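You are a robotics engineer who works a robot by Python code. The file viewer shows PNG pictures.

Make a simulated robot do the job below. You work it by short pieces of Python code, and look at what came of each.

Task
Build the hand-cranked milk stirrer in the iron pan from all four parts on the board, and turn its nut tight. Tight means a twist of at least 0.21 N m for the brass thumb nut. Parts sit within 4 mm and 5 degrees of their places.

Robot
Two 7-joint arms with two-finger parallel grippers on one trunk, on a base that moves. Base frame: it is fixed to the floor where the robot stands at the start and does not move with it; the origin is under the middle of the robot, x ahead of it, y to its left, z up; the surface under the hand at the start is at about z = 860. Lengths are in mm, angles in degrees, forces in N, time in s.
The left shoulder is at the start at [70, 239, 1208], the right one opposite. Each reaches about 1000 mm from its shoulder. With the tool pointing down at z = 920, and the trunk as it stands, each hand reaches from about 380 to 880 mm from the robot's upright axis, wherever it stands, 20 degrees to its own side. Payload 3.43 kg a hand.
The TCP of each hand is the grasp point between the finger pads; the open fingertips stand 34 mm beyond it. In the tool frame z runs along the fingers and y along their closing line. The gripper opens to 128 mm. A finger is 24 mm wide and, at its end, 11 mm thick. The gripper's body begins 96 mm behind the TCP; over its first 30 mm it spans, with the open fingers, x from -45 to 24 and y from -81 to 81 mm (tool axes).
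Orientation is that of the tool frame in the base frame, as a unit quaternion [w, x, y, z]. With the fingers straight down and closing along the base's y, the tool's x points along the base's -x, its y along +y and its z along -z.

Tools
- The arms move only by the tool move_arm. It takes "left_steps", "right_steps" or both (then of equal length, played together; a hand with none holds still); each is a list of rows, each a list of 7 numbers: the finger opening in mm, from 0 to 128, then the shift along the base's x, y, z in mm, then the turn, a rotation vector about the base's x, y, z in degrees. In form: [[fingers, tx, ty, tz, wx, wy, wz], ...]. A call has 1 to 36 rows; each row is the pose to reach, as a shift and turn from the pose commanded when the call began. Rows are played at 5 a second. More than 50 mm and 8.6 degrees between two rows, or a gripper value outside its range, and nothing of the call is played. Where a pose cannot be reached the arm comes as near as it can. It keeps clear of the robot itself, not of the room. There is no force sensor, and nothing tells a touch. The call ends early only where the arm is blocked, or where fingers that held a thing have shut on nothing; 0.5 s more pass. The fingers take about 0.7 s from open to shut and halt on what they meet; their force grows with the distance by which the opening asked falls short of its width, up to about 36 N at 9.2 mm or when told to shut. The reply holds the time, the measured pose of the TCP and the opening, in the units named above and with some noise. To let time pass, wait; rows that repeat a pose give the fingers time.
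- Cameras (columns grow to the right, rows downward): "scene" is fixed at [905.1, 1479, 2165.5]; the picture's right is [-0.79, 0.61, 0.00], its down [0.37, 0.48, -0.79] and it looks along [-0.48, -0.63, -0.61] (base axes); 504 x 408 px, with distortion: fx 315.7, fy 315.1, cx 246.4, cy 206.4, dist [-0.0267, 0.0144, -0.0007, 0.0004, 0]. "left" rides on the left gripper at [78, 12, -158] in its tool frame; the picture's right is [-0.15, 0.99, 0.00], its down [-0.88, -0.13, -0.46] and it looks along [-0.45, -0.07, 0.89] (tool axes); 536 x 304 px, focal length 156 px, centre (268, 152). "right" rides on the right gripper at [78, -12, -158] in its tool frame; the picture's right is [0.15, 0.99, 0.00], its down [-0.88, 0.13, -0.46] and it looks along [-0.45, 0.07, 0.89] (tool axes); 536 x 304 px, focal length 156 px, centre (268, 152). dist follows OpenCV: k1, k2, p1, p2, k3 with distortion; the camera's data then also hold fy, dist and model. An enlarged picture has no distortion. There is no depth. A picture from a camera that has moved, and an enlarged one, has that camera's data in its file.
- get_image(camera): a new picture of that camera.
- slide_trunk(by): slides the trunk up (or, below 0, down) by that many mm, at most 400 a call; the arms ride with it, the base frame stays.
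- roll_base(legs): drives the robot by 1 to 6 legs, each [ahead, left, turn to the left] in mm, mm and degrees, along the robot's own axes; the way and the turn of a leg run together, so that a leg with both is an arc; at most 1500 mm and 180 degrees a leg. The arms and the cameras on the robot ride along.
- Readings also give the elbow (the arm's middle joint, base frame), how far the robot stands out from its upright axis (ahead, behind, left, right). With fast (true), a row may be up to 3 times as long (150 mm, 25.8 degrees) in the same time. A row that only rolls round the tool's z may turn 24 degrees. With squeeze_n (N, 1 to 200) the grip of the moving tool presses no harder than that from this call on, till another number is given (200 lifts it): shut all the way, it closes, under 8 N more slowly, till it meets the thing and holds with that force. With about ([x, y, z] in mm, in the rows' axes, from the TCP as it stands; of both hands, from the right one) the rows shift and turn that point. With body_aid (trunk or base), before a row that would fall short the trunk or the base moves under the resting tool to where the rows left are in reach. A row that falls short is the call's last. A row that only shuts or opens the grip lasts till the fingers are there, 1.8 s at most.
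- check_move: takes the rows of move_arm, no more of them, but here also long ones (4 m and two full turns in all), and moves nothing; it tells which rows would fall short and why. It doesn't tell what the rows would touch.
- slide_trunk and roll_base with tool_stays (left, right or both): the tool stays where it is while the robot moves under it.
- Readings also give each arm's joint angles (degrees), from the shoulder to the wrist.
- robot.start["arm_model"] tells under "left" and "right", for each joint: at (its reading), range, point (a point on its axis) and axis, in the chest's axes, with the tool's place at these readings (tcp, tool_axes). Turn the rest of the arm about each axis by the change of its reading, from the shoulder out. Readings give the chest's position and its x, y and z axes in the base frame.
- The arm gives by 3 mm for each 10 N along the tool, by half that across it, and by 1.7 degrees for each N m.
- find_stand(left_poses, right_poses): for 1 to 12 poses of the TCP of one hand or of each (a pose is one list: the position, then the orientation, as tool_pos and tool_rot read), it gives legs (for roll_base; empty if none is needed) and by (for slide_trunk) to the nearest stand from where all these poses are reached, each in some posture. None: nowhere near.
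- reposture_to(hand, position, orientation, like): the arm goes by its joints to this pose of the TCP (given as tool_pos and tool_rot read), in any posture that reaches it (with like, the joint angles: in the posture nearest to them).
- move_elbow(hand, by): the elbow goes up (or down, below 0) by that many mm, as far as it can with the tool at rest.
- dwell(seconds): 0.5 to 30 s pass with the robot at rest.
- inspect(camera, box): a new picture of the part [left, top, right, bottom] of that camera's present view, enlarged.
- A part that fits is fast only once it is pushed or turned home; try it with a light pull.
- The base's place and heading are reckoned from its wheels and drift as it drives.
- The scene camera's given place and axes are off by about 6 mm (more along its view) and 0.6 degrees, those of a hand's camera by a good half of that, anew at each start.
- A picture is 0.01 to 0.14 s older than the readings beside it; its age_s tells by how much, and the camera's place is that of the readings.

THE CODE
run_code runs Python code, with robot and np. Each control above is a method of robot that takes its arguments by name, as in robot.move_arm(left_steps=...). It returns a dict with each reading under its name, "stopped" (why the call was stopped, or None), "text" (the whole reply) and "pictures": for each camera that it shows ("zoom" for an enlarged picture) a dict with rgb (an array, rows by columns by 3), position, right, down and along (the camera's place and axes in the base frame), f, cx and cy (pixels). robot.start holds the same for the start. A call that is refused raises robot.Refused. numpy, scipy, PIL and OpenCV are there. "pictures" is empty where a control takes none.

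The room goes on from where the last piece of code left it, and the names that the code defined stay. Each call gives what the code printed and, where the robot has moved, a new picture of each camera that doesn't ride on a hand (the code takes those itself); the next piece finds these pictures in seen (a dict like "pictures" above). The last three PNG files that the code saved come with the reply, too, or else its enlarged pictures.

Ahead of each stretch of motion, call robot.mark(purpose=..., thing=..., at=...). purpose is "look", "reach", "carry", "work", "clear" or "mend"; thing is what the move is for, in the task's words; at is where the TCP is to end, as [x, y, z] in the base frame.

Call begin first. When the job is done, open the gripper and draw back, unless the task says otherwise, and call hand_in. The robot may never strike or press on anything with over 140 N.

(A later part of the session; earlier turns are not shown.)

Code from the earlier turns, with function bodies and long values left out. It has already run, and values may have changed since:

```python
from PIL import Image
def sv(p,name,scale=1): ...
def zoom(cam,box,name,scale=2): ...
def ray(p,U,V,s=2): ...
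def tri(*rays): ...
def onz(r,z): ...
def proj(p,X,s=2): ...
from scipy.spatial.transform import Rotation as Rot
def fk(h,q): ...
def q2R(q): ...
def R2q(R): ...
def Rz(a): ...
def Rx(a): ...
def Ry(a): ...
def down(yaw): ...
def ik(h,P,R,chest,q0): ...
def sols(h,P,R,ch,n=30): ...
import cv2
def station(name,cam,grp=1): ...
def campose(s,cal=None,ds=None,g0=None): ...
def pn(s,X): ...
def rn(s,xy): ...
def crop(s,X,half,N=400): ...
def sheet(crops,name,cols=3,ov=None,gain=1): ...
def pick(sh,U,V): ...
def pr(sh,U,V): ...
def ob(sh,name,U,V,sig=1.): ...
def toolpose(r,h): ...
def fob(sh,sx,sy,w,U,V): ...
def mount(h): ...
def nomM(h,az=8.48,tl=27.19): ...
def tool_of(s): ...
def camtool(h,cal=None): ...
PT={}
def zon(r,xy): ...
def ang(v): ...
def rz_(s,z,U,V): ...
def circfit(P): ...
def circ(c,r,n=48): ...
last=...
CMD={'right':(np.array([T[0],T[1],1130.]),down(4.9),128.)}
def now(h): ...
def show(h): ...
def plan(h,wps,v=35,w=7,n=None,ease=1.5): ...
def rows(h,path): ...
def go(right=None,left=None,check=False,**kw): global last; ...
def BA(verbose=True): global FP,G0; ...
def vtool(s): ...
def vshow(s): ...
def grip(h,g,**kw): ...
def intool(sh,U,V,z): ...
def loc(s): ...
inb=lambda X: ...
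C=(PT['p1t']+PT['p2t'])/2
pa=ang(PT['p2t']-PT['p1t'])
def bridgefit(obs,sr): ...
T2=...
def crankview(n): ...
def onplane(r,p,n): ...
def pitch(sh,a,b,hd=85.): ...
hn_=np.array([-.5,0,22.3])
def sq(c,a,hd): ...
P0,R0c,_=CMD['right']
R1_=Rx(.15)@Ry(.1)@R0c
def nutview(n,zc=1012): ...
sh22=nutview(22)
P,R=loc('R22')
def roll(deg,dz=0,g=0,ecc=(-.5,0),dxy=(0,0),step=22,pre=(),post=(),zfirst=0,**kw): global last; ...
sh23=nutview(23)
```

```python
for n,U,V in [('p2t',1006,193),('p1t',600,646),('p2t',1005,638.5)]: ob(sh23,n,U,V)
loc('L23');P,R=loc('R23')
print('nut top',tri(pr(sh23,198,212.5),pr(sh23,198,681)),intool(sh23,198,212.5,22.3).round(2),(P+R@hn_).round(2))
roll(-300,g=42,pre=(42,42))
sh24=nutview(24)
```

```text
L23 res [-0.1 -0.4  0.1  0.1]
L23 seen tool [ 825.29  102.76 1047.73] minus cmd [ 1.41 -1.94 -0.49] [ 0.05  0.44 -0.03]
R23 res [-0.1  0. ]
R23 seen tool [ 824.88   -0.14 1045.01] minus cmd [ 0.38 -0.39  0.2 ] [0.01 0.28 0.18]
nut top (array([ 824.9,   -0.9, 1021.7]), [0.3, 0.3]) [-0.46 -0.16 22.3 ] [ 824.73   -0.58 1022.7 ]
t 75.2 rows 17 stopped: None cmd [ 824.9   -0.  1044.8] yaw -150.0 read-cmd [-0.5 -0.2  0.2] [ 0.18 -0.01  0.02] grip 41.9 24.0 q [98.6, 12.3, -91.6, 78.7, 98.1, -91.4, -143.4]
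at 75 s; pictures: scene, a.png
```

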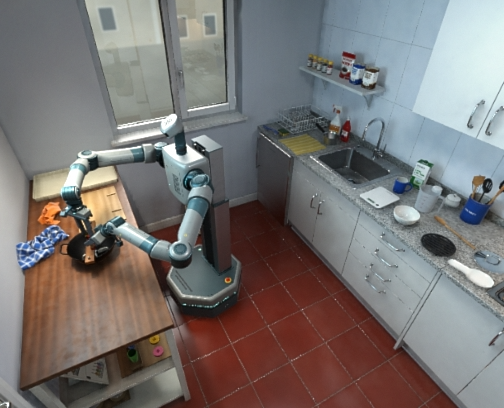

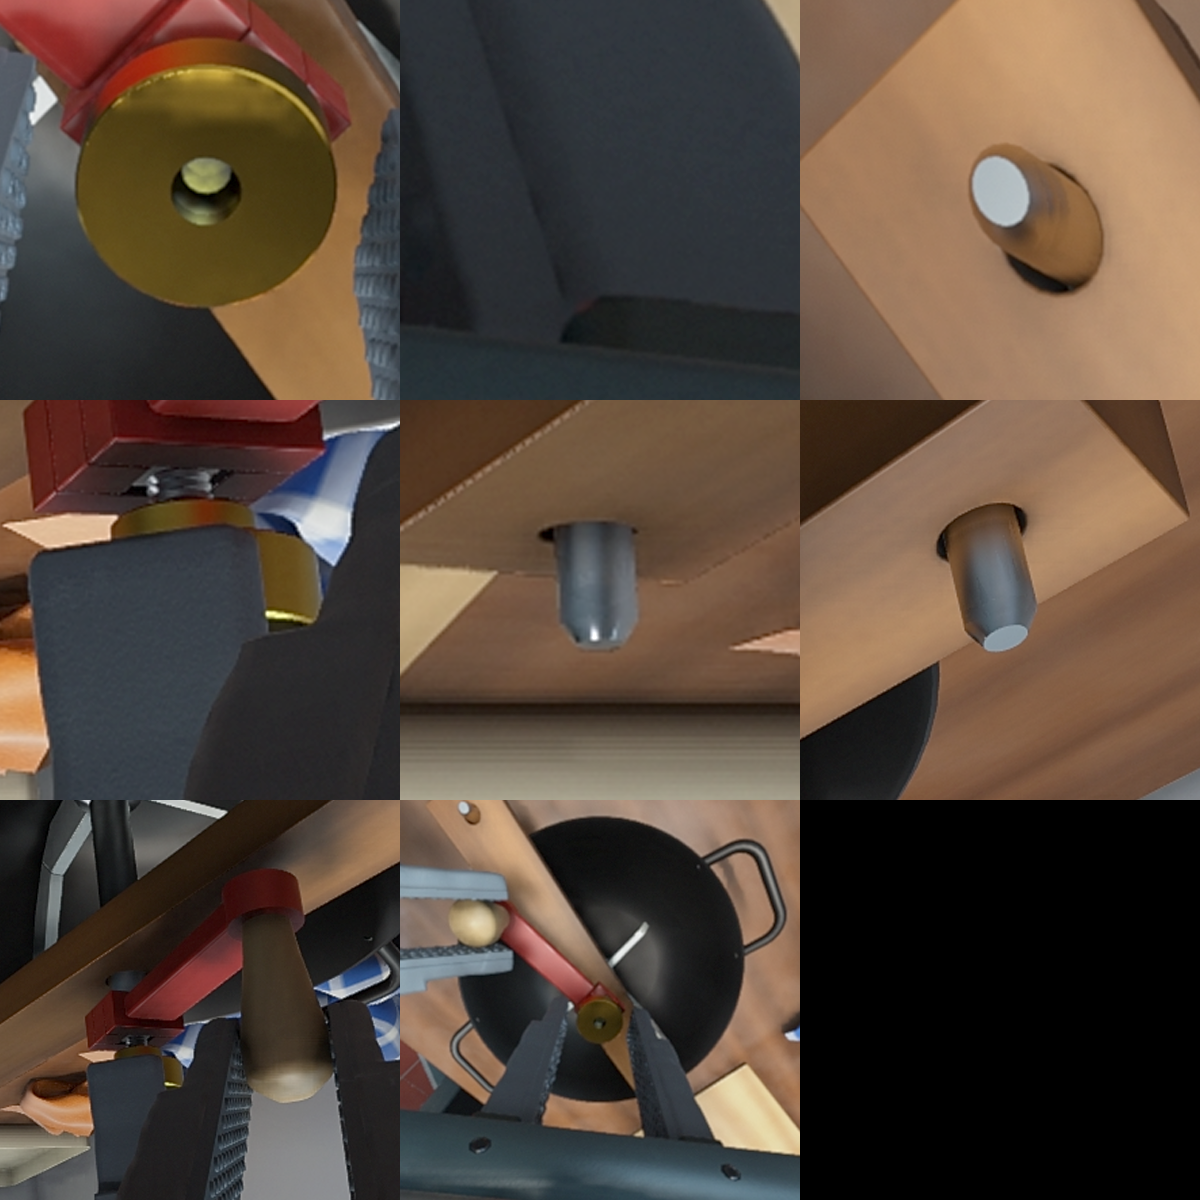

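```python
for n,U,V in [('p2t',1001,191),('p1t',600,646.5),('p2t',1005,638.5)]: ob(sh24,n,U,V)
loc('L24');P,R=loc('R24')
print('boss edge',[zon(pr(s_,*u),T2+9*Rz(120)@[1,0,0]) for s_,u in((sh22,(193,538)),(sh23,(181,531)),(sh24,(183,501)))])
for z_ in(25,26,27): print(z_,intool(sh24,206,191,z_).round(2),np.linalg.norm(intool(sh24,76,185,z_)-intool(sh24,336,189,z_)).round(2),(P+R@intool(sh24,206,191,z_)).round(2))
print(np.linalg.norm(intool(sh23,66,207,22.3)-intool(sh23,330.5,211,22.3)).round(2))
print('tip',onz(pr(sh24,207,169),1010.7))
```

```text
L24 res [-0.1 -0.4  0.1  0.2]
L24 seen tool [ 825.16  102.97 1047.81] minus cmd [ 1.28 -1.72 -0.41] [ 0.07  0.42 -0.01]
R24 res [-0.   0.1]
R24 seen tool [ 825.02    0.23 1046.19] minus cmd [0.09 0.23 1.39] [ 0.14 -0.13 -0.06]
boss edge [(np.float64(1008.0), 1.6), (np.float64(1005.1), 0.7), (np.float64(1001.3), 1.4)]
25 [ 1.27  0.53 25.  ] 31.08 [ 826.4     0.52 1021.19]
26 [ 0.84  0.6  26.  ] 31.25 [ 826.06    0.26 1020.19]
27 [ 0.41  0.66 27.  ] 31.43 [ 825.72   -0.   1019.19]
31.34
tip [ 825.3   -0.5 1010.7]
at 75 s; pictures: none, as the robot has not moved
```

```python
P0,R0c,_=CMD['right']; P0=P0+R0c@[.3,.6,4.3]
go(right=[(P0,R0c,42),(P0,R0c,38)]+[(P0,R0c,0)]*3)
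roll(300,dz=-1.2,zfirst=-1.3,ecc=(0,0))
sh25=nutview(25)
```

```text
t 76.6 rows 5 stopped: None
right cmd [ 825.5   -0.4 1040.5] read-cmd [ 0.  -0.   0.2] [0.04 0.07 0.13] grip 30.5 q [98.2, 12.2, -91.7, 78.4, 97.9, -91.4, -143.8] elbow [657.6, -297.4, 1265.3]
t 80.3 rows 15 stopped: None cmd [ 825.5   -0.4 1038. ] yaw -90.0 read-cmd [0.2 0.4 2.1] [ 0.26  0.14 -0.16] grip 30.4 24.0 q [112.1, 9.0, -115.5, 78.7, 116.7, -74.1, 151.3]
at 80 s; pictures: scene, a.png
```

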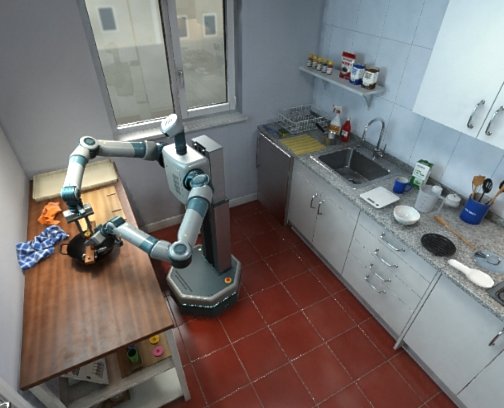

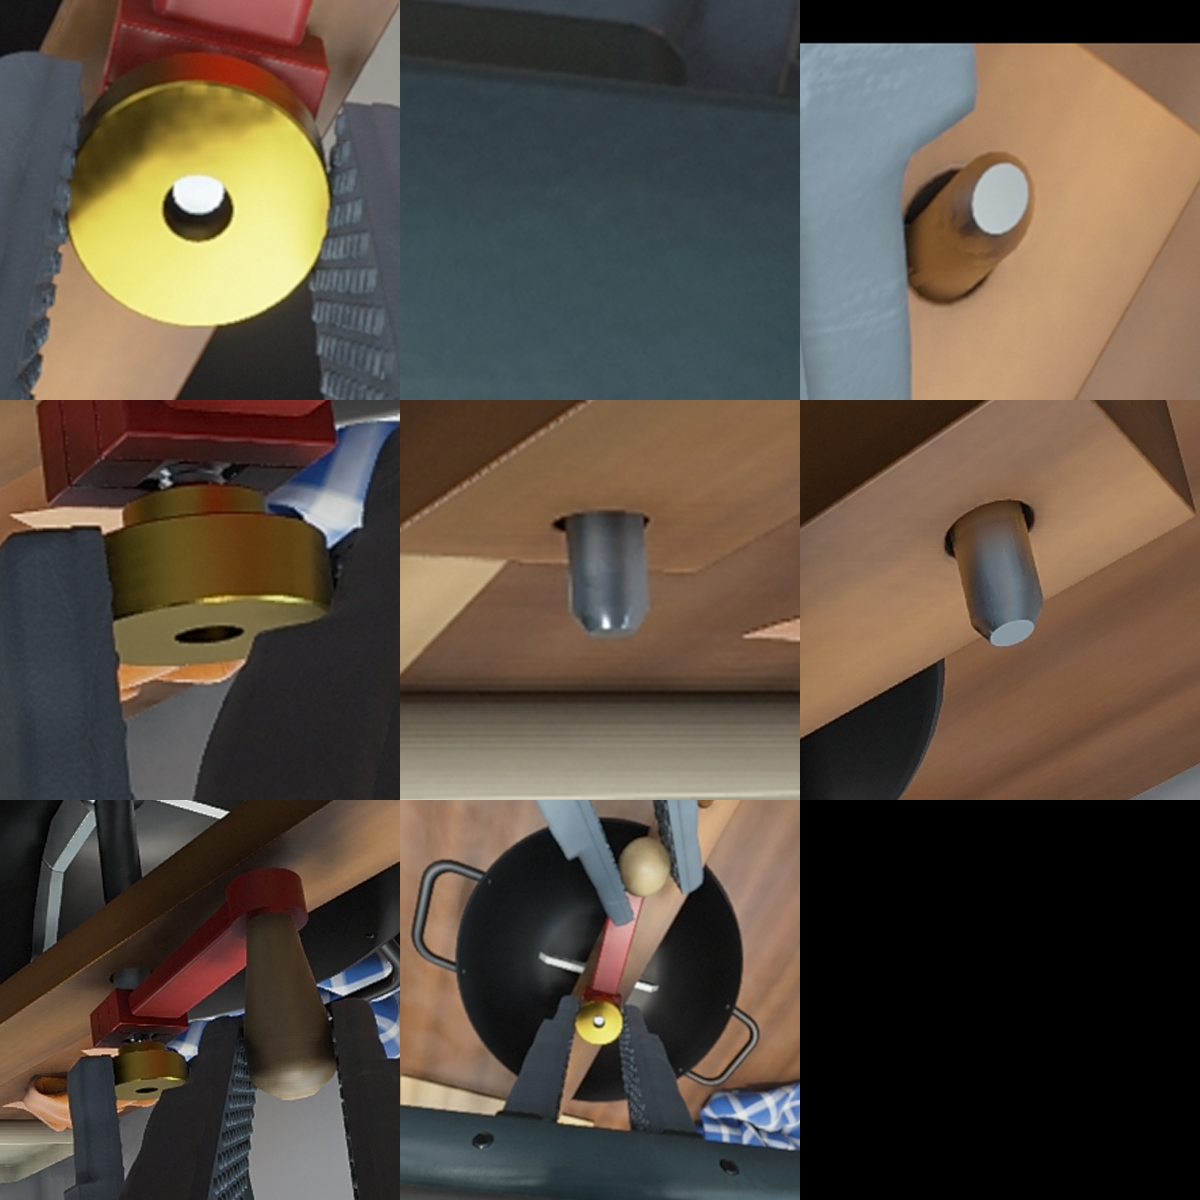

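```python
for n,U,V in [('p2t',1000,199),('p1t',613,633.5),('p2t',1012,632.5)]: ob(sh25,n,U,V)
loc('L25');P,R=loc('R25')
print('nut top',tri(pr(sh25,198,208),pr(sh25,209,634)),intool(sh25,198,208,22.7).round(2))
print('boss edge',zon(pr(sh25,196,485),T2+9*Rz(120)@[1,0,0]))
```

```text
L25 res [-0.4  0.1  0.1  0. ]
L25 seen tool [ 825.49  102.34 1047.77] minus cmd [ 1.61 -2.35 -0.45] [-0.06  0.27  0.07]
R25 res [0. 0.]
R25 seen tool [ 825.84   -0.37 1041.11] minus cmd [ 0.36 -0.01  3.11] [ 0.34  0.02 -0.31]
nut top (array([ 825.8,   -0.9, 1016.8]), [0.2, 0.2]) [-0.06 -0.22 22.7 ]
boss edge (np.float64(1000.5), 1.9)
at 80 s; pictures: none, as the robot has not moved
```

```python
def stroke(back=310,fwd=310,feed=1.15,**kw):
    ok=roll(-back,g=42,pre=(42,),post=(0,0),dz=1.2,ecc=(0,0),step=23,**kw)
    if ok and 29<last['right_grip_width']<32: return roll(fwd,dz=-feed,zfirst=-1.0,ecc=(0,0),step=23)
    print('not gripped'); return False
stroke()
station('L26','left'); c26=crop('L26',[826,0,1005],25)
station('R26','right'); P,R=tool_of('R26'); r26=crop('R26',P+R@[0,0,25],24)
stroke()
sh27=nutview(27,1005); sheet([c26,r26],'b.png',cols=2,gain=1.3);
```

```text
t 85.0 rows 18 stopped: None cmd [ 825.5   -0.4 1039.2] yaw -140.0 read-cmd [ 2.1 -0.5 -0.2] [-0.08  0.05  0.24] grip 31.5 24.0 q [97.6, 12.2, -91.2, 78.3, 97.2, -91.8, -153.9]
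t 88.7 rows 15 stopped: None cmd [ 825.5   -0.4 1037. ] yaw -90.0 read-cmd [ 0.4 -0.   0.2] [ 0.01 -0.26 -0.  ] grip 31.5 24.0 q [111.2, 9.3, -114.3, 78.9, 115.1, -74.9, 151.9]
t 93.4 rows 18 stopped: None cmd [ 825.5   -0.4 1038.2] yaw -140.0 read-cmd [ 0.7 -0.3 -0.9] [0.13 0.12 0.24] grip 31.6 24.0 q [97.7, 12.3, -91.6, 78.6, 97.5, -91.2, -153.8]
t 97.1 rows 15 stopped: None cmd [ 825.5   -0.4 1036.1] yaw -90.0 read-cmd [-0.6  0.8  0.6] [-0.07 -0.18 -0.  ] grip 31.6 24.0 q [110.6, 9.4, -113.5, 78.8, 114.4, -75.4, 152.2]
at 97 s; pictures: scene, a.png, b.png
```

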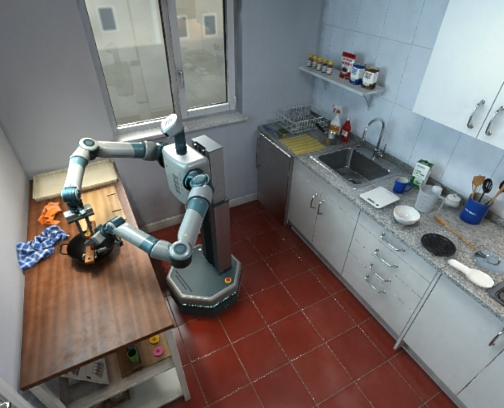

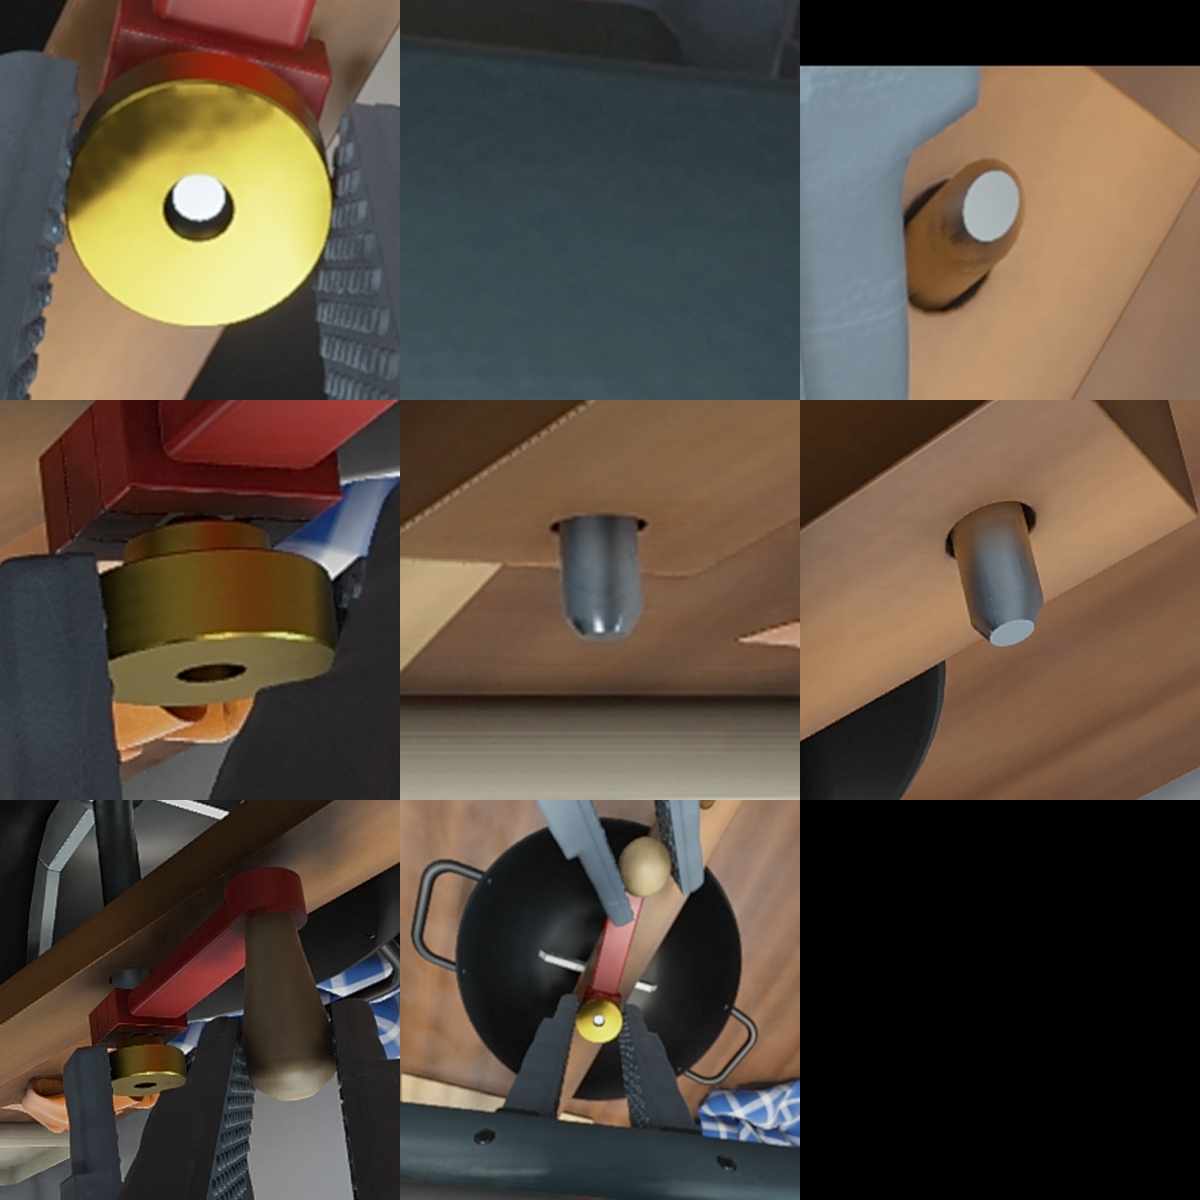

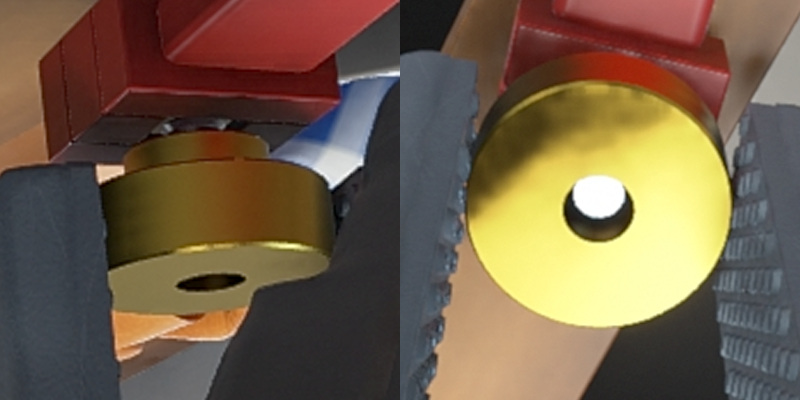

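```python
for n,U,V in [('p2t',991,205.5),('p1t',605,637),('p2t',1012,632.5)]: ob(sh27,n,U,V)
loc('L27');P,R=loc('R27')
print('nut top',tri(pr(sh27,199,207),pr(sh27,212,673)),intool(sh27,199,207,22).round(2))
print('hub corners',tri(pr(sh27,331,78),pr(sh27,340,498)),tri(pr(sh27,112,59),pr(sh27,130,487)))
stroke()
sh28=nutview(28,1005)
```

```text
L27 res [ 0.  -0.1 -0.1  0.1]
L27 seen tool [ 825.14  103.03 1048.12] minus cmd [ 1.26 -1.67 -0.1 ] [0.05 0.38 0.03]
R27 res [ 0.1 -0. ]
R27 seen tool [ 826.05   -0.01 1037.15] minus cmd [0.56 0.35 1.05] [ 0.01 -0.16 -0.07]
nut top (array([ 825.9,    0.3, 1014.8]), [0.0, 0.0]) [ 0.4  -0.16 22.  ]
hub corners (array([840.9,  12.1, 995.8]), [0.0, 0.0]) (array([814. ,  10.4, 994.7]), [0.8, 0.8])
t 102.0 rows 18 stopped: None cmd [ 825.5   -0.4 1037.3] yaw -140.0 read-cmd [-0.5 -0.   0.4] [-0.19  0.01 -0.01] grip 30.5 24.0 q [97.3, 12.1, -91.0, 78.5, 96.8, -91.9, -153.5]
t 105.7 rows 15 stopped: None cmd [ 825.5   -0.4 1035.1] yaw -90.0 read-cmd [ 0.6 -0.2  1.4] [ 0.01 -0.1  -0.16] grip 30.5 24.0 q [110.2, 9.5, -112.9, 78.7, 113.9, -75.8, 152.4]
at 106 s; pictures: scene, a.png
```

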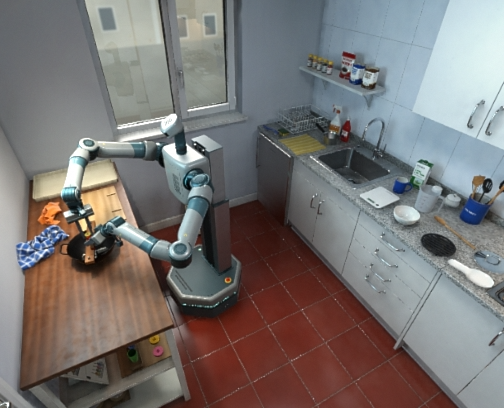

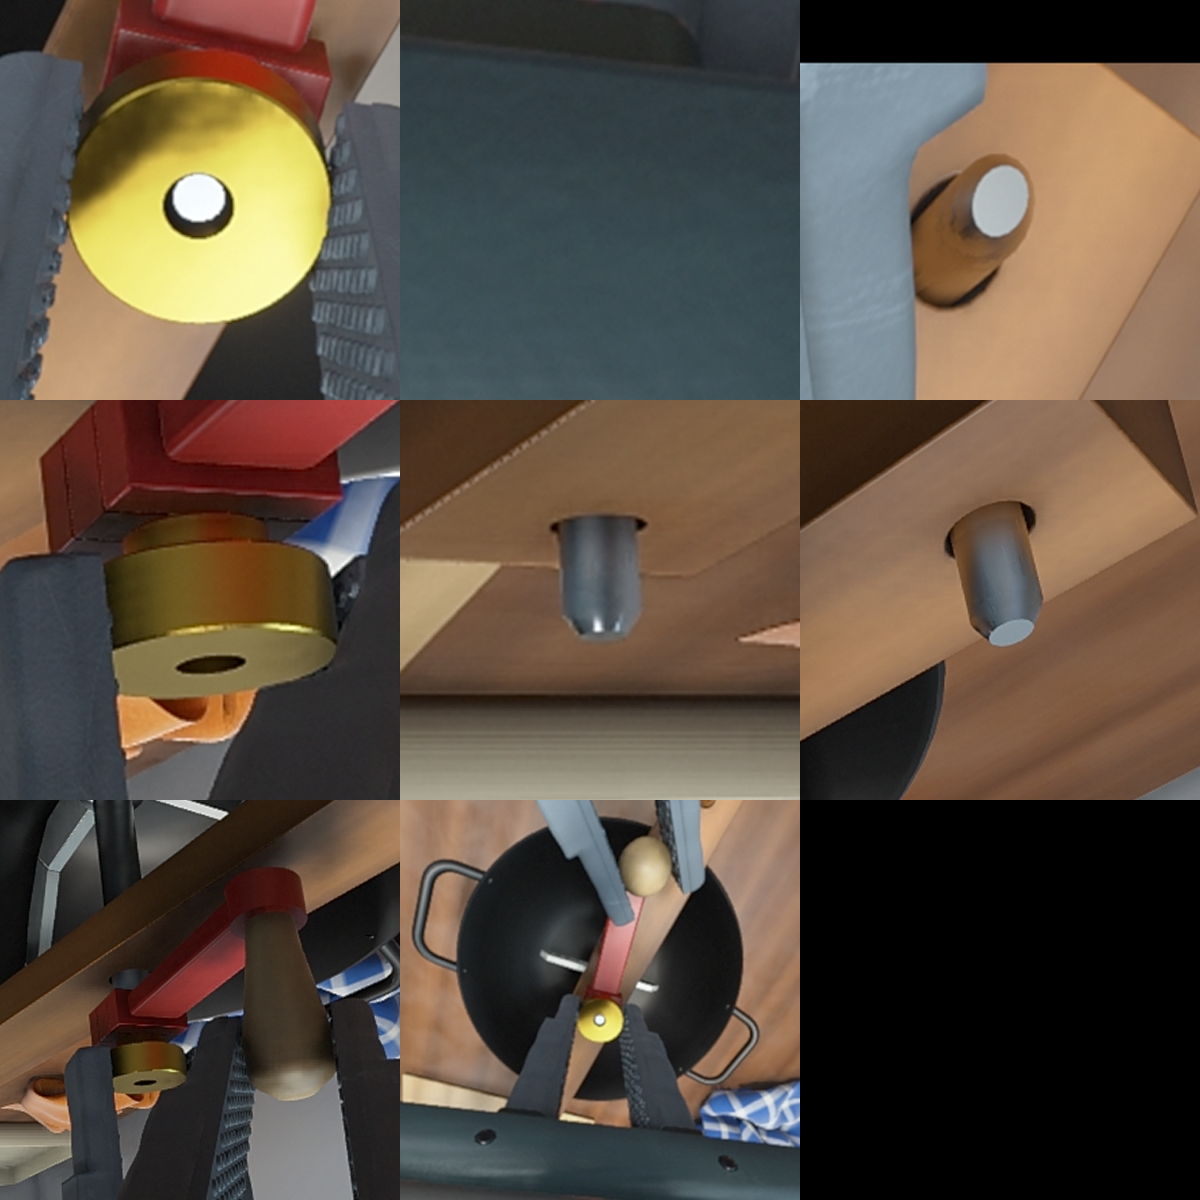

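```python
def wide(): return robot.inspect(camera='right',box=[134,40,402,192])['pictures']['zoom']
W28=wide()
stroke()
sh29=nutview(29,1005); W29=wide()
```

```text
t 110.2 rows 18 stopped: None cmd [ 825.5   -0.4 1036.3] yaw -140.0 read-cmd [-0.5 -0.5  0.8] [0.03 0.09 0.24] grip 31.4 24.0 q [97.3, 12.3, -90.8, 78.7, 96.8, -91.8, -153.6]
t 113.9 rows 15 stopped: None cmd [ 825.5   -0.4 1034.2] yaw -90.0 read-cmd [0.  0.1 2.2] [ 0.17 -0.1   0.49] grip 30.9 24.0 q [109.9, 9.8, -112.3, 78.8, 113.5, -76.1, 151.9]
at 114 s; pictures: scene, a.png
```

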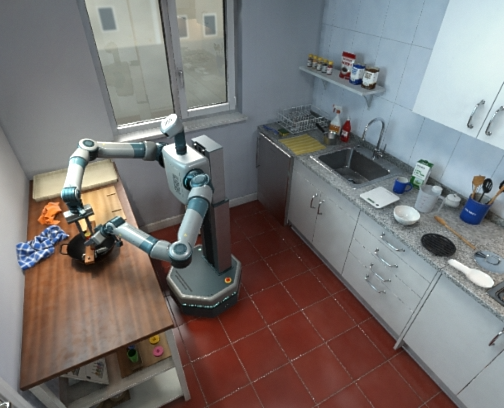

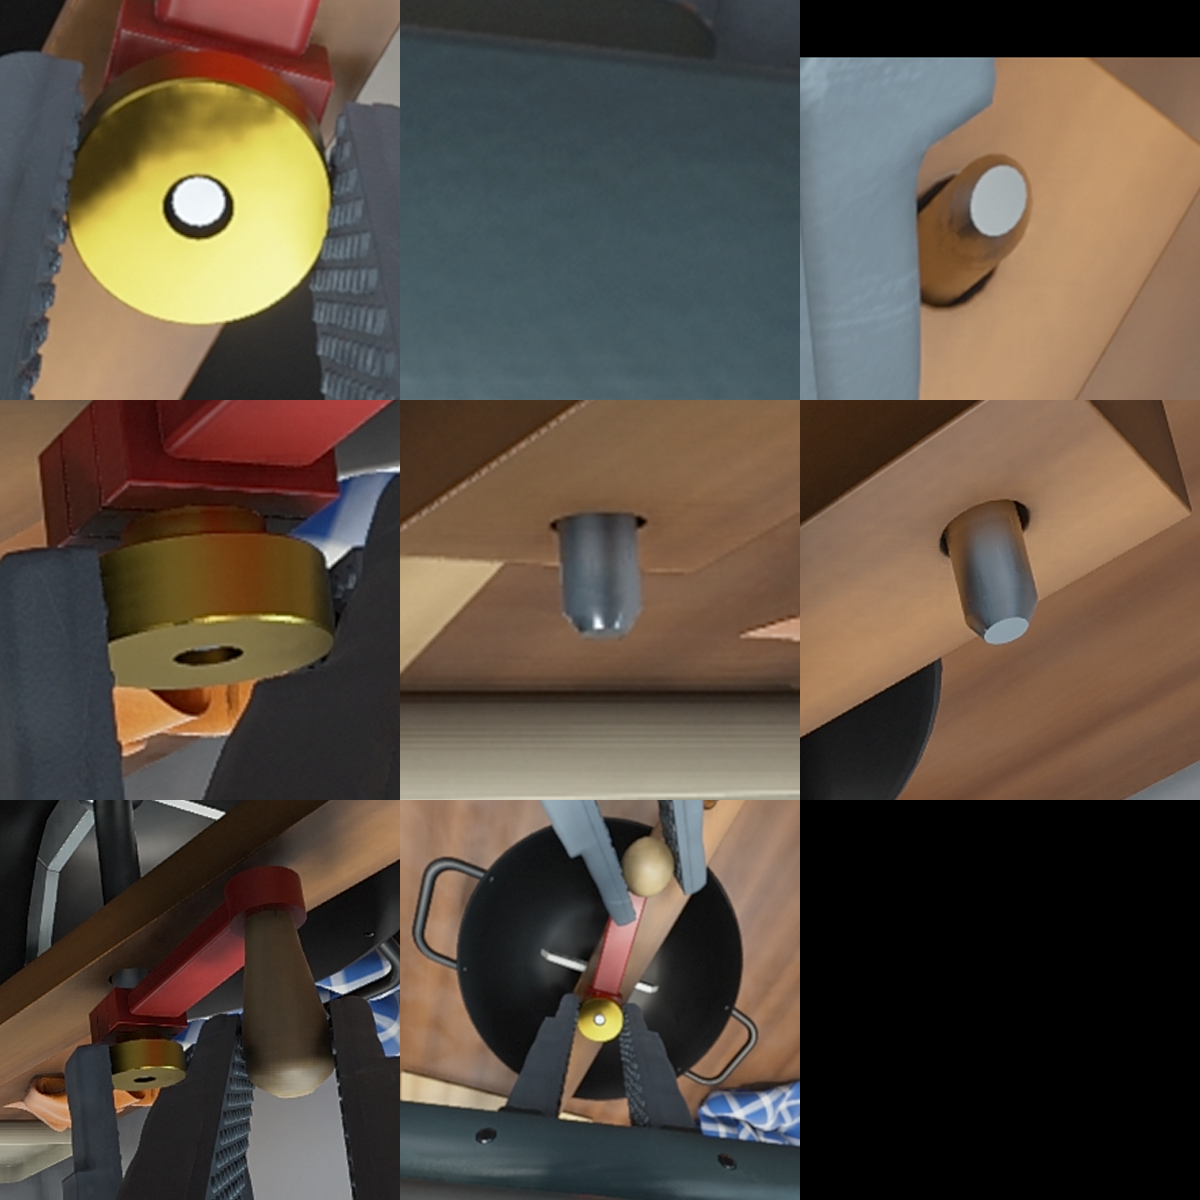

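```python
def twist(A,B):
    ga,gb=[cv2.cvtColor(np.asarray(z['rgb']).astype('uint8'),7) for z in(A,B)]
    o,R=campose('R28'); P,Rt=vtool('R28')
    pts=cv2.goodFeaturesToTrack(ga,400,.01,5)[:,0]
    q,st,er=cv2.calcOpticalFlowPyrLK(ga,gb,pts,None,winSize=(15,15))
    def w(u,z):
        d=R@np.array([(u[0]+.5-A['cx'])/A['f'],(u[1]+.5-A['cy'])/A['f'],1]); return o+d*(z-o[2])/d[2]
    X=[];Y=[];im=np.asarray(A['rgb']).astype('uint8').copy()
    for a,b,s_ in zip(pts,q,st[:,0]):
        x=w(a,945); l=(x-C)@Rz(pa)
        if s_ and 120<abs(l[1])<175 and abs(l[0])<60: X.append(x[:2]);Y.append(w(b,945)[:2]); cv2.circle(im,(int(a[0]),int(a[1])),2,(0,255,0))
    X=np.array(X);Y=np.array(Y); zx=(X-X.mean(0))@[1,1j]; zy=(Y-Y.mean(0))@[1,1j]; k=np.vdot(zx,zy)/np.vdot(zx,zx)
    Image.fromarray(im).resize((1072,608)).save('b.png')
    return len(X),round(-np.degrees(np.angle(k)),3),round(abs(k),4),np.abs(zy-k*zx).std().round(2)
print(twist(W28,W29))
for s in('R25','R26','R27','R28','R29'): print(s,ang(-tool_of(s)[1][:,0]))
for n,U,V in [('p2t',999,201),('p1t',606,634),('p2t',1006,630.5)]: ob(sh29,n,U,V)
loc('L29');P,R=loc('R29')
print('nut top',tri(pr(sh29,198.5,206),pr(sh29,208,655)))
sheet([crop('L29',[826,0,995],28,800)],'a.png',cols=1,gain=1.6);
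```

```text
(59, np.float64(0.787), np.float64(1.0043), np.float64(5.42))
R25 -90.3
R26 -89.98
R27 -90.07
R28 -90.15
R29 -89.56
L29 res [-0.4 -0.1  0.2  0.2]
L29 seen tool [ 825.71  102.66 1047.62] minus cmd [ 1.83 -2.03 -0.6 ] [ 0.16  0.25 -0.23]
R29 res [ 0. -0.]
R29 seen tool [ 826.38   -0.27 1035.99] minus cmd [0.9  0.09 1.79] [ 0.24 -0.03  0.44]
nut top (array([ 826.1,   -0.1, 1012.8]), [0.0, 0.0])
at 114 s; pictures: b.png, a.png
```

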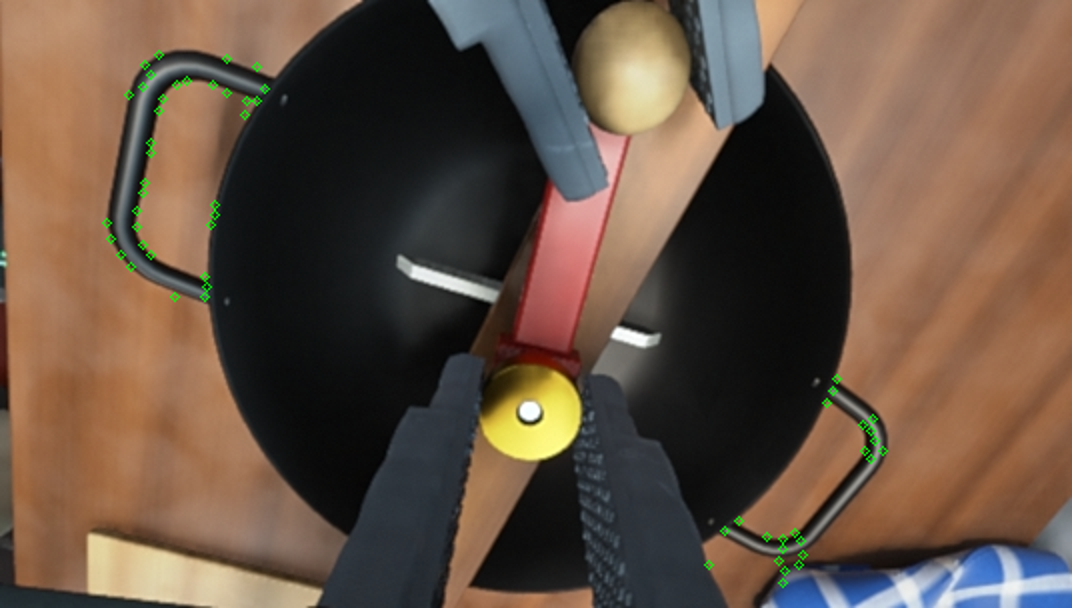

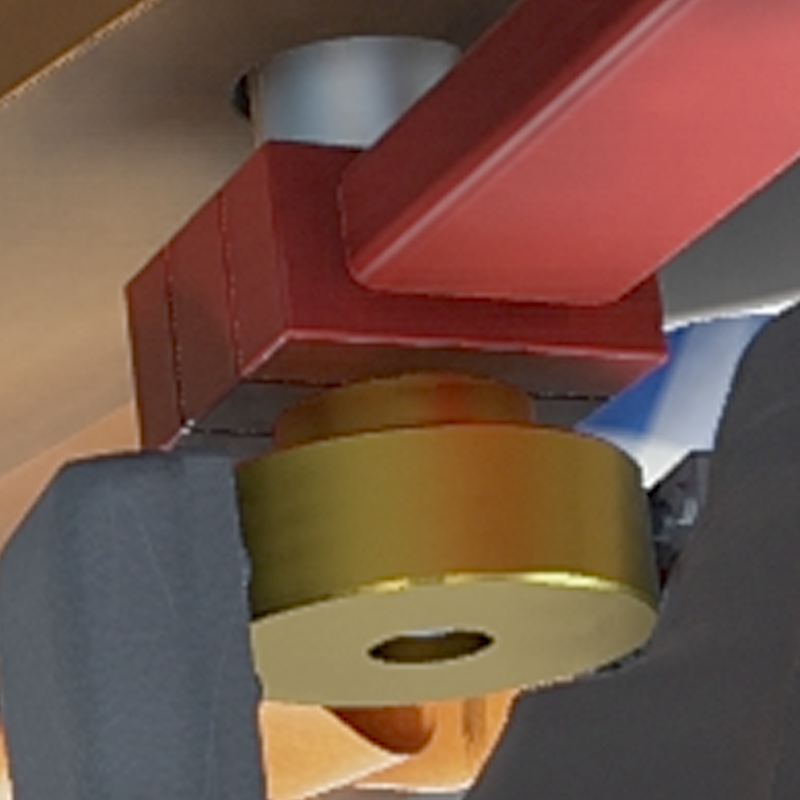

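```python
def twist(A,B):
    ga,gb=[cv2.cvtColor(np.asarray(z['rgb']).astype('uint8'),7) for z in(A,B)]
    o,R=campose('R28')
    pts=cv2.goodFeaturesToTrack(ga,400,.01,5)[:,0]
    q,st,er=cv2.calcOpticalFlowPyrLK(ga,gb,pts,None,winSize=(25,25),maxLevel=1)
    def w(u,z):
        d=R@np.array([(u[0]+.5-A['cx'])/A['f'],(u[1]+.5-A['cy'])/A['f'],1]); return o+d*(z-o[2])/d[2]
    XY=[(w(a,945)[:2],w(b,945)[:2]) for a,b,s_ in zip(pts,q,st[:,0]) if s_ and 120<abs(((w(a,945)-C)@Rz(pa))[1])<175 and abs(((w(a,945)-C)@Rz(pa))[0])<90]
    zx,zy=(np.array(XY)@[1,1j]).T; m=np.ones(len(zx),bool)
    for i in range(6):
        a,b=zx-zx[m].mean(),zy-zy[m].mean(); k=np.vdot(a[m],b[m])/np.vdot(a[m],a[m]); e=np.abs(b-k*a); m=e<2*np.median(e)
    return int(m.sum()),round(float(-np.degrees(np.angle(k))),3),round(float(np.median(e)),2)
print(twist(W28,W29))
roll(14,ecc=(0,0),step=5,pre=(0,),squeeze_n=27)
sh30=nutview(30,1005); W30=wide()
print('lag',ang(-tool_of('R30')[1][:,0])+104)
```

```text
(47, 0.61, 0.21)
t 115.6 rows 5 stopped: None cmd [ 825.5   -0.4 1034.2] yaw -104.0 read-cmd [-0.5  0.5  2. ] [-0.06 -0.03  0.19] grip 31.2 24.0 q [111.2, 9.1, -114.6, 78.7, 115.5, -74.7, 165.4]
lag 0.28000000000000114
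at 116 s; pictures: scene, a.png
```

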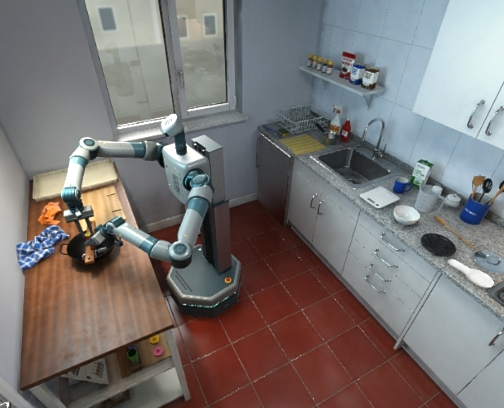

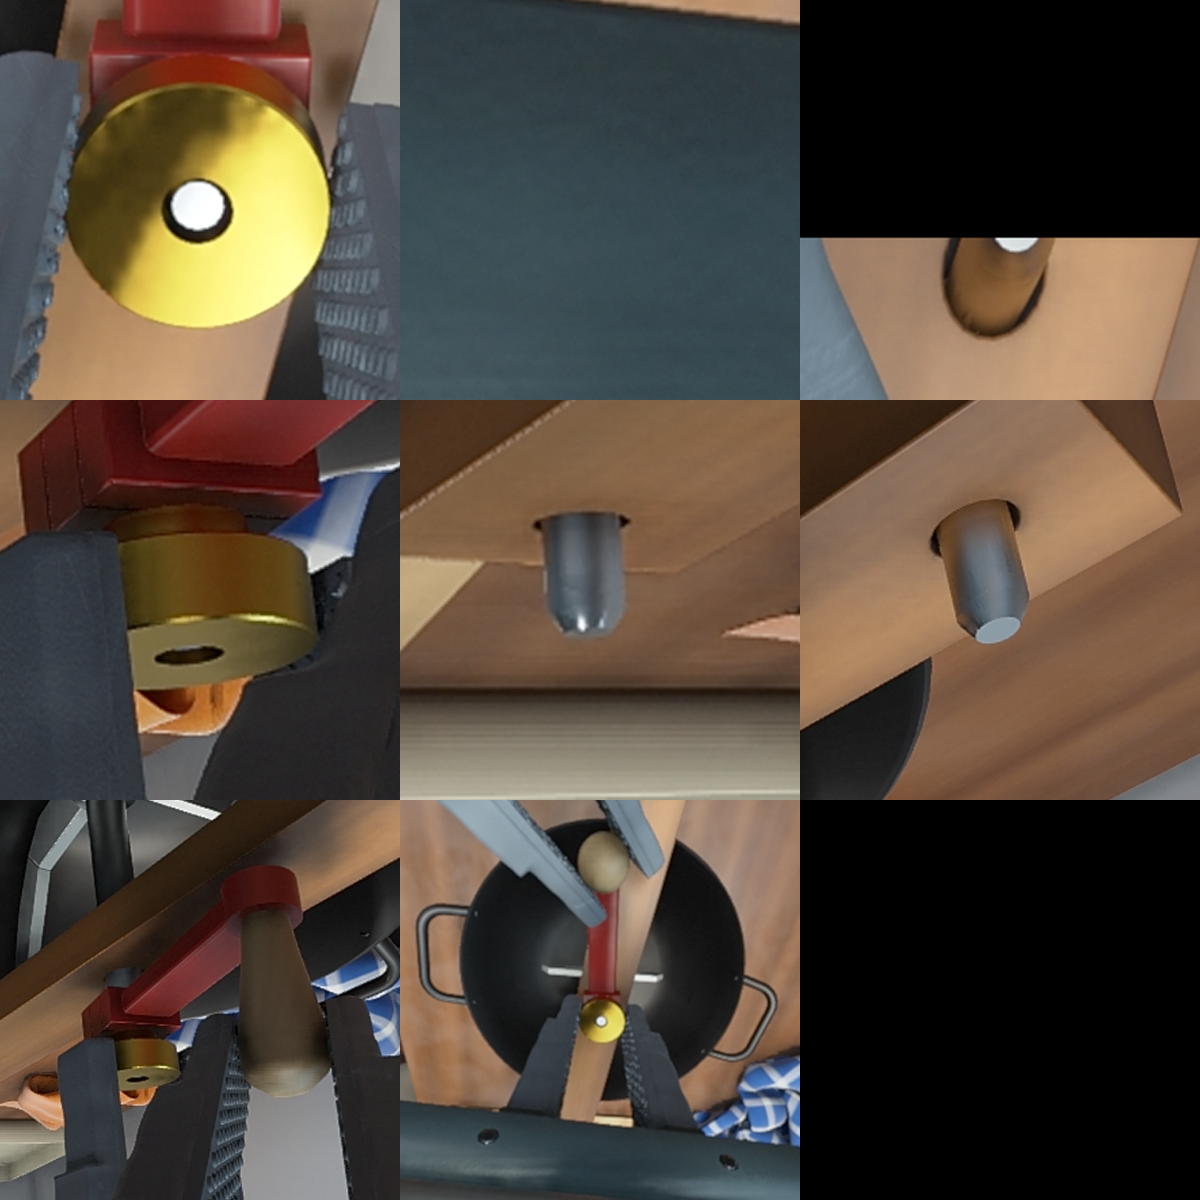

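```python
robot.mark(purpose='clear',thing='brass thumb nut',at=[790,-110,1150])
go(right=[(CMD['right'][0],CMD['right'][1],50)],left=[(CMD['left'][0],CMD['left'][1],46)])
W31=wide(); print('spring-back',twist(W30,W31))
sh31=nutview(31,1005)
```

```text
t 116.1 rows 1 stopped: None
right cmd [ 825.5   -0.4 1034.2] read-cmd [-1.2 -0.2 -0.6] [-0.13  0.06 -0.13] grip 50.1 q [111.1, 9.1, -114.8, 78.8, 115.4, -74.5, 165.8] elbow [634.2, -278.7, 1347.0]
left cmd [ 823.9  104.7 1048.2] read-cmd [ 0.6 -3.7 -0.3] [-0.08  0.24 -0.12] grip 45.8 q [73.2, 47.0, -68.7, 114.6, 71.6, -52.0, 11.0] elbow [538.0, 531.0, 1126.4]
spring-back (32, -0.39, 0.13)
at 116 s; pictures: scene, a.png
```

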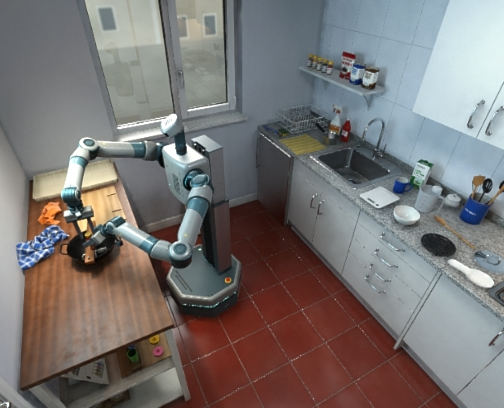

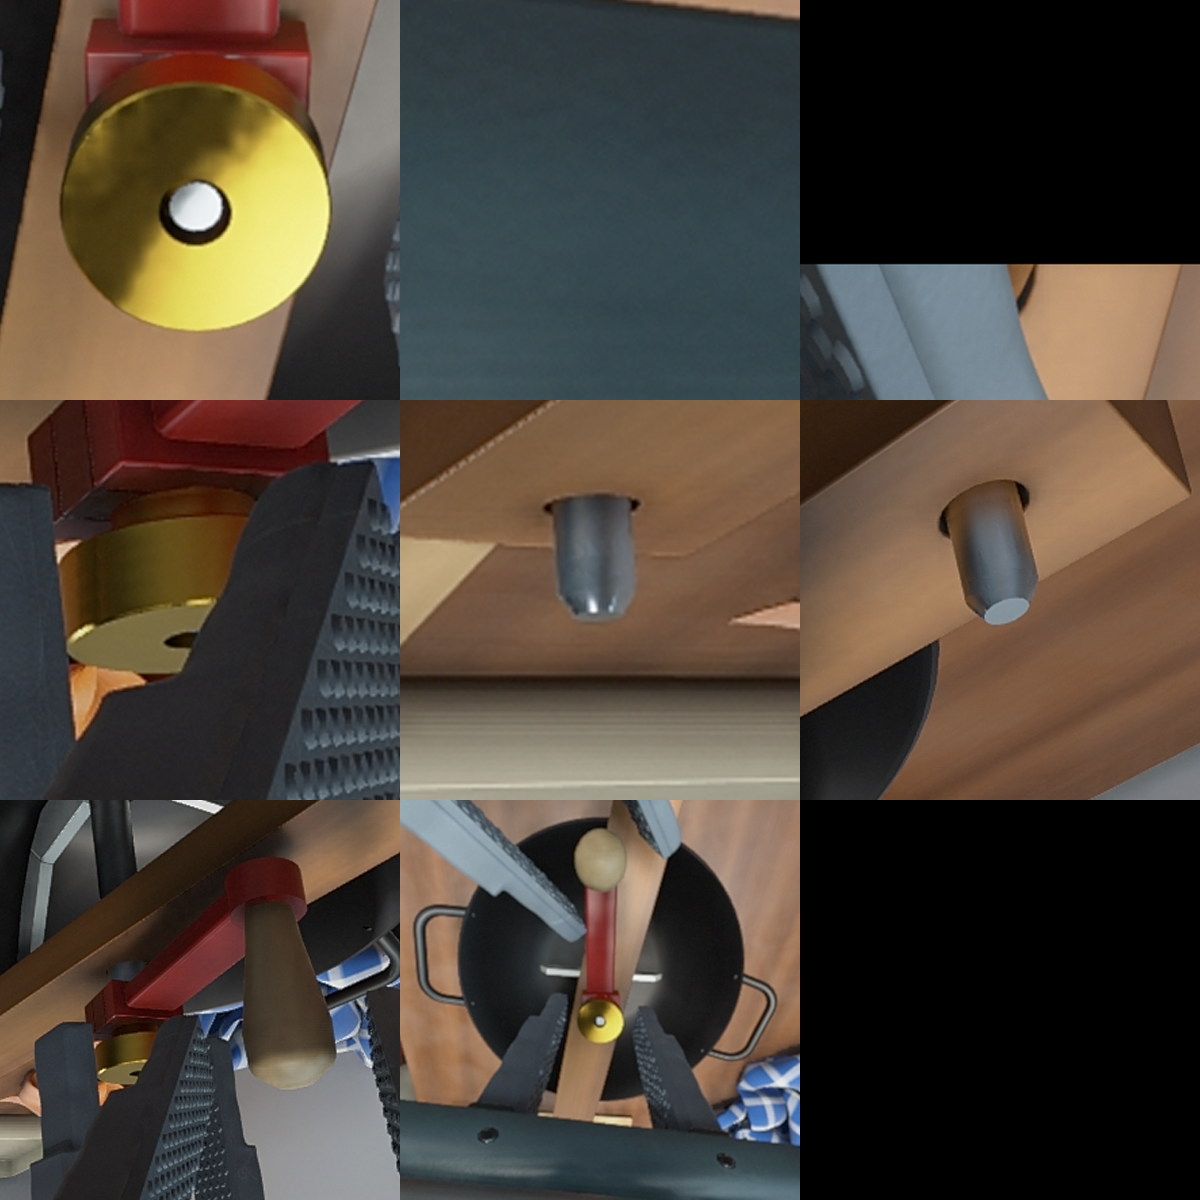

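```python
def rawshift(a,b,X):
    ga,gb=[cv2.GaussianBlur(cv2.cvtColor(c['im'],7).astype('f4'),(0,0),2) for c in(a,b)]
    res=cv2.matchTemplate(gb,ga[80:280,110:290],cv2.TM_CCOEFF_NORMED); res=cv2.resize(res,None,fx=5,fy=5,interpolation=cv2.INTER_CUBIC)
    l=(np.array(cv2.minMaxLoc(res)[3])-2)/5-[110,80]
    o,R=campose(a['s']); return (((b['x0']+b['k']*(200+l))-(a['x0']+a['k']*200))*((X-o)@R[:,2])).round(2)
for A,B,nm in((sh27,sh28,'27-28'),(sh28,sh29,'28-29'),(sh29,sh30,'29-30'),(sh30,sh31,'30-31')):
    print(nm,rawshift(A['crops'][4],B['crops'][4],PT['p1t']),rawshift(A['crops'][5],B['crops'][5],PT['p2t']))
P0,R0c,_=CMD['right']; Q0,QR,_=CMD['left']
path=plan('right',[(P0+[0,0,55],R0c,56),([775,-130,1150],down(-80),70)],v=28,ease=2.5)
pl=plan('left',[(Q0-50*QR[:,2],QR,70),([740,205,1095],QR,128)],n=len(path),ease=2.5)
robot.mark(purpose='clear',thing='milk stirrer',at=[775,-130,1150])
go(right=path,left=pl)
station('R32','right');station('L32','left')
sh32=sheet([crop('R32',[826,0,1005],25),crop('R32',PT['p1t'],20),crop('R32',PT['p2t'],20),crop('L32',[826,0,995],30)]+[crop('L32',PT[k]+[0,0,-15],35) for k in('p1t','p2t')]+[crop('L32',[830,50,1000],65),crop('L32',[826,0,905],60),crop('R32',[826,0,930],150)],'a.png',gain=1.3)
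sheet([crop('S',[830,-60,930],330,900)],'b.png',cols=1);
```

```text
27-28 [-0.12  0.04] [-0.   -0.03]
28-29 [0.55 0.96] [-0.29 -0.13]
29-30 [-0.99 -0.32] [0.22 0.36]
30-31 [ 1.01 -1.41] [ 0.55 -0.97]
t 118.8 rows 11 stopped: None
right cmd [ 775. -130. 1150.] read-cmd [0.9 1.  1. ] [ 0.24  0.1  -0.02] grip 70.0 q [120.6, 27.5, -108.5, 93.4, 116.7, -85.4, 140.5] elbow [578.6, -410.2, 1401.6]
left cmd [ 740.  205. 1095.] read-cmd [ 0.7 -3.5 -0.2] [-0.18  0.05  0.15] grip 125.9 q [73.3, 65.4, -63.1, 127.2, 83.9, -51.9, 5.9] elbow [433.0, 617.5, 1161.0]
at 119 s; pictures: scene, a.png, b.png
```

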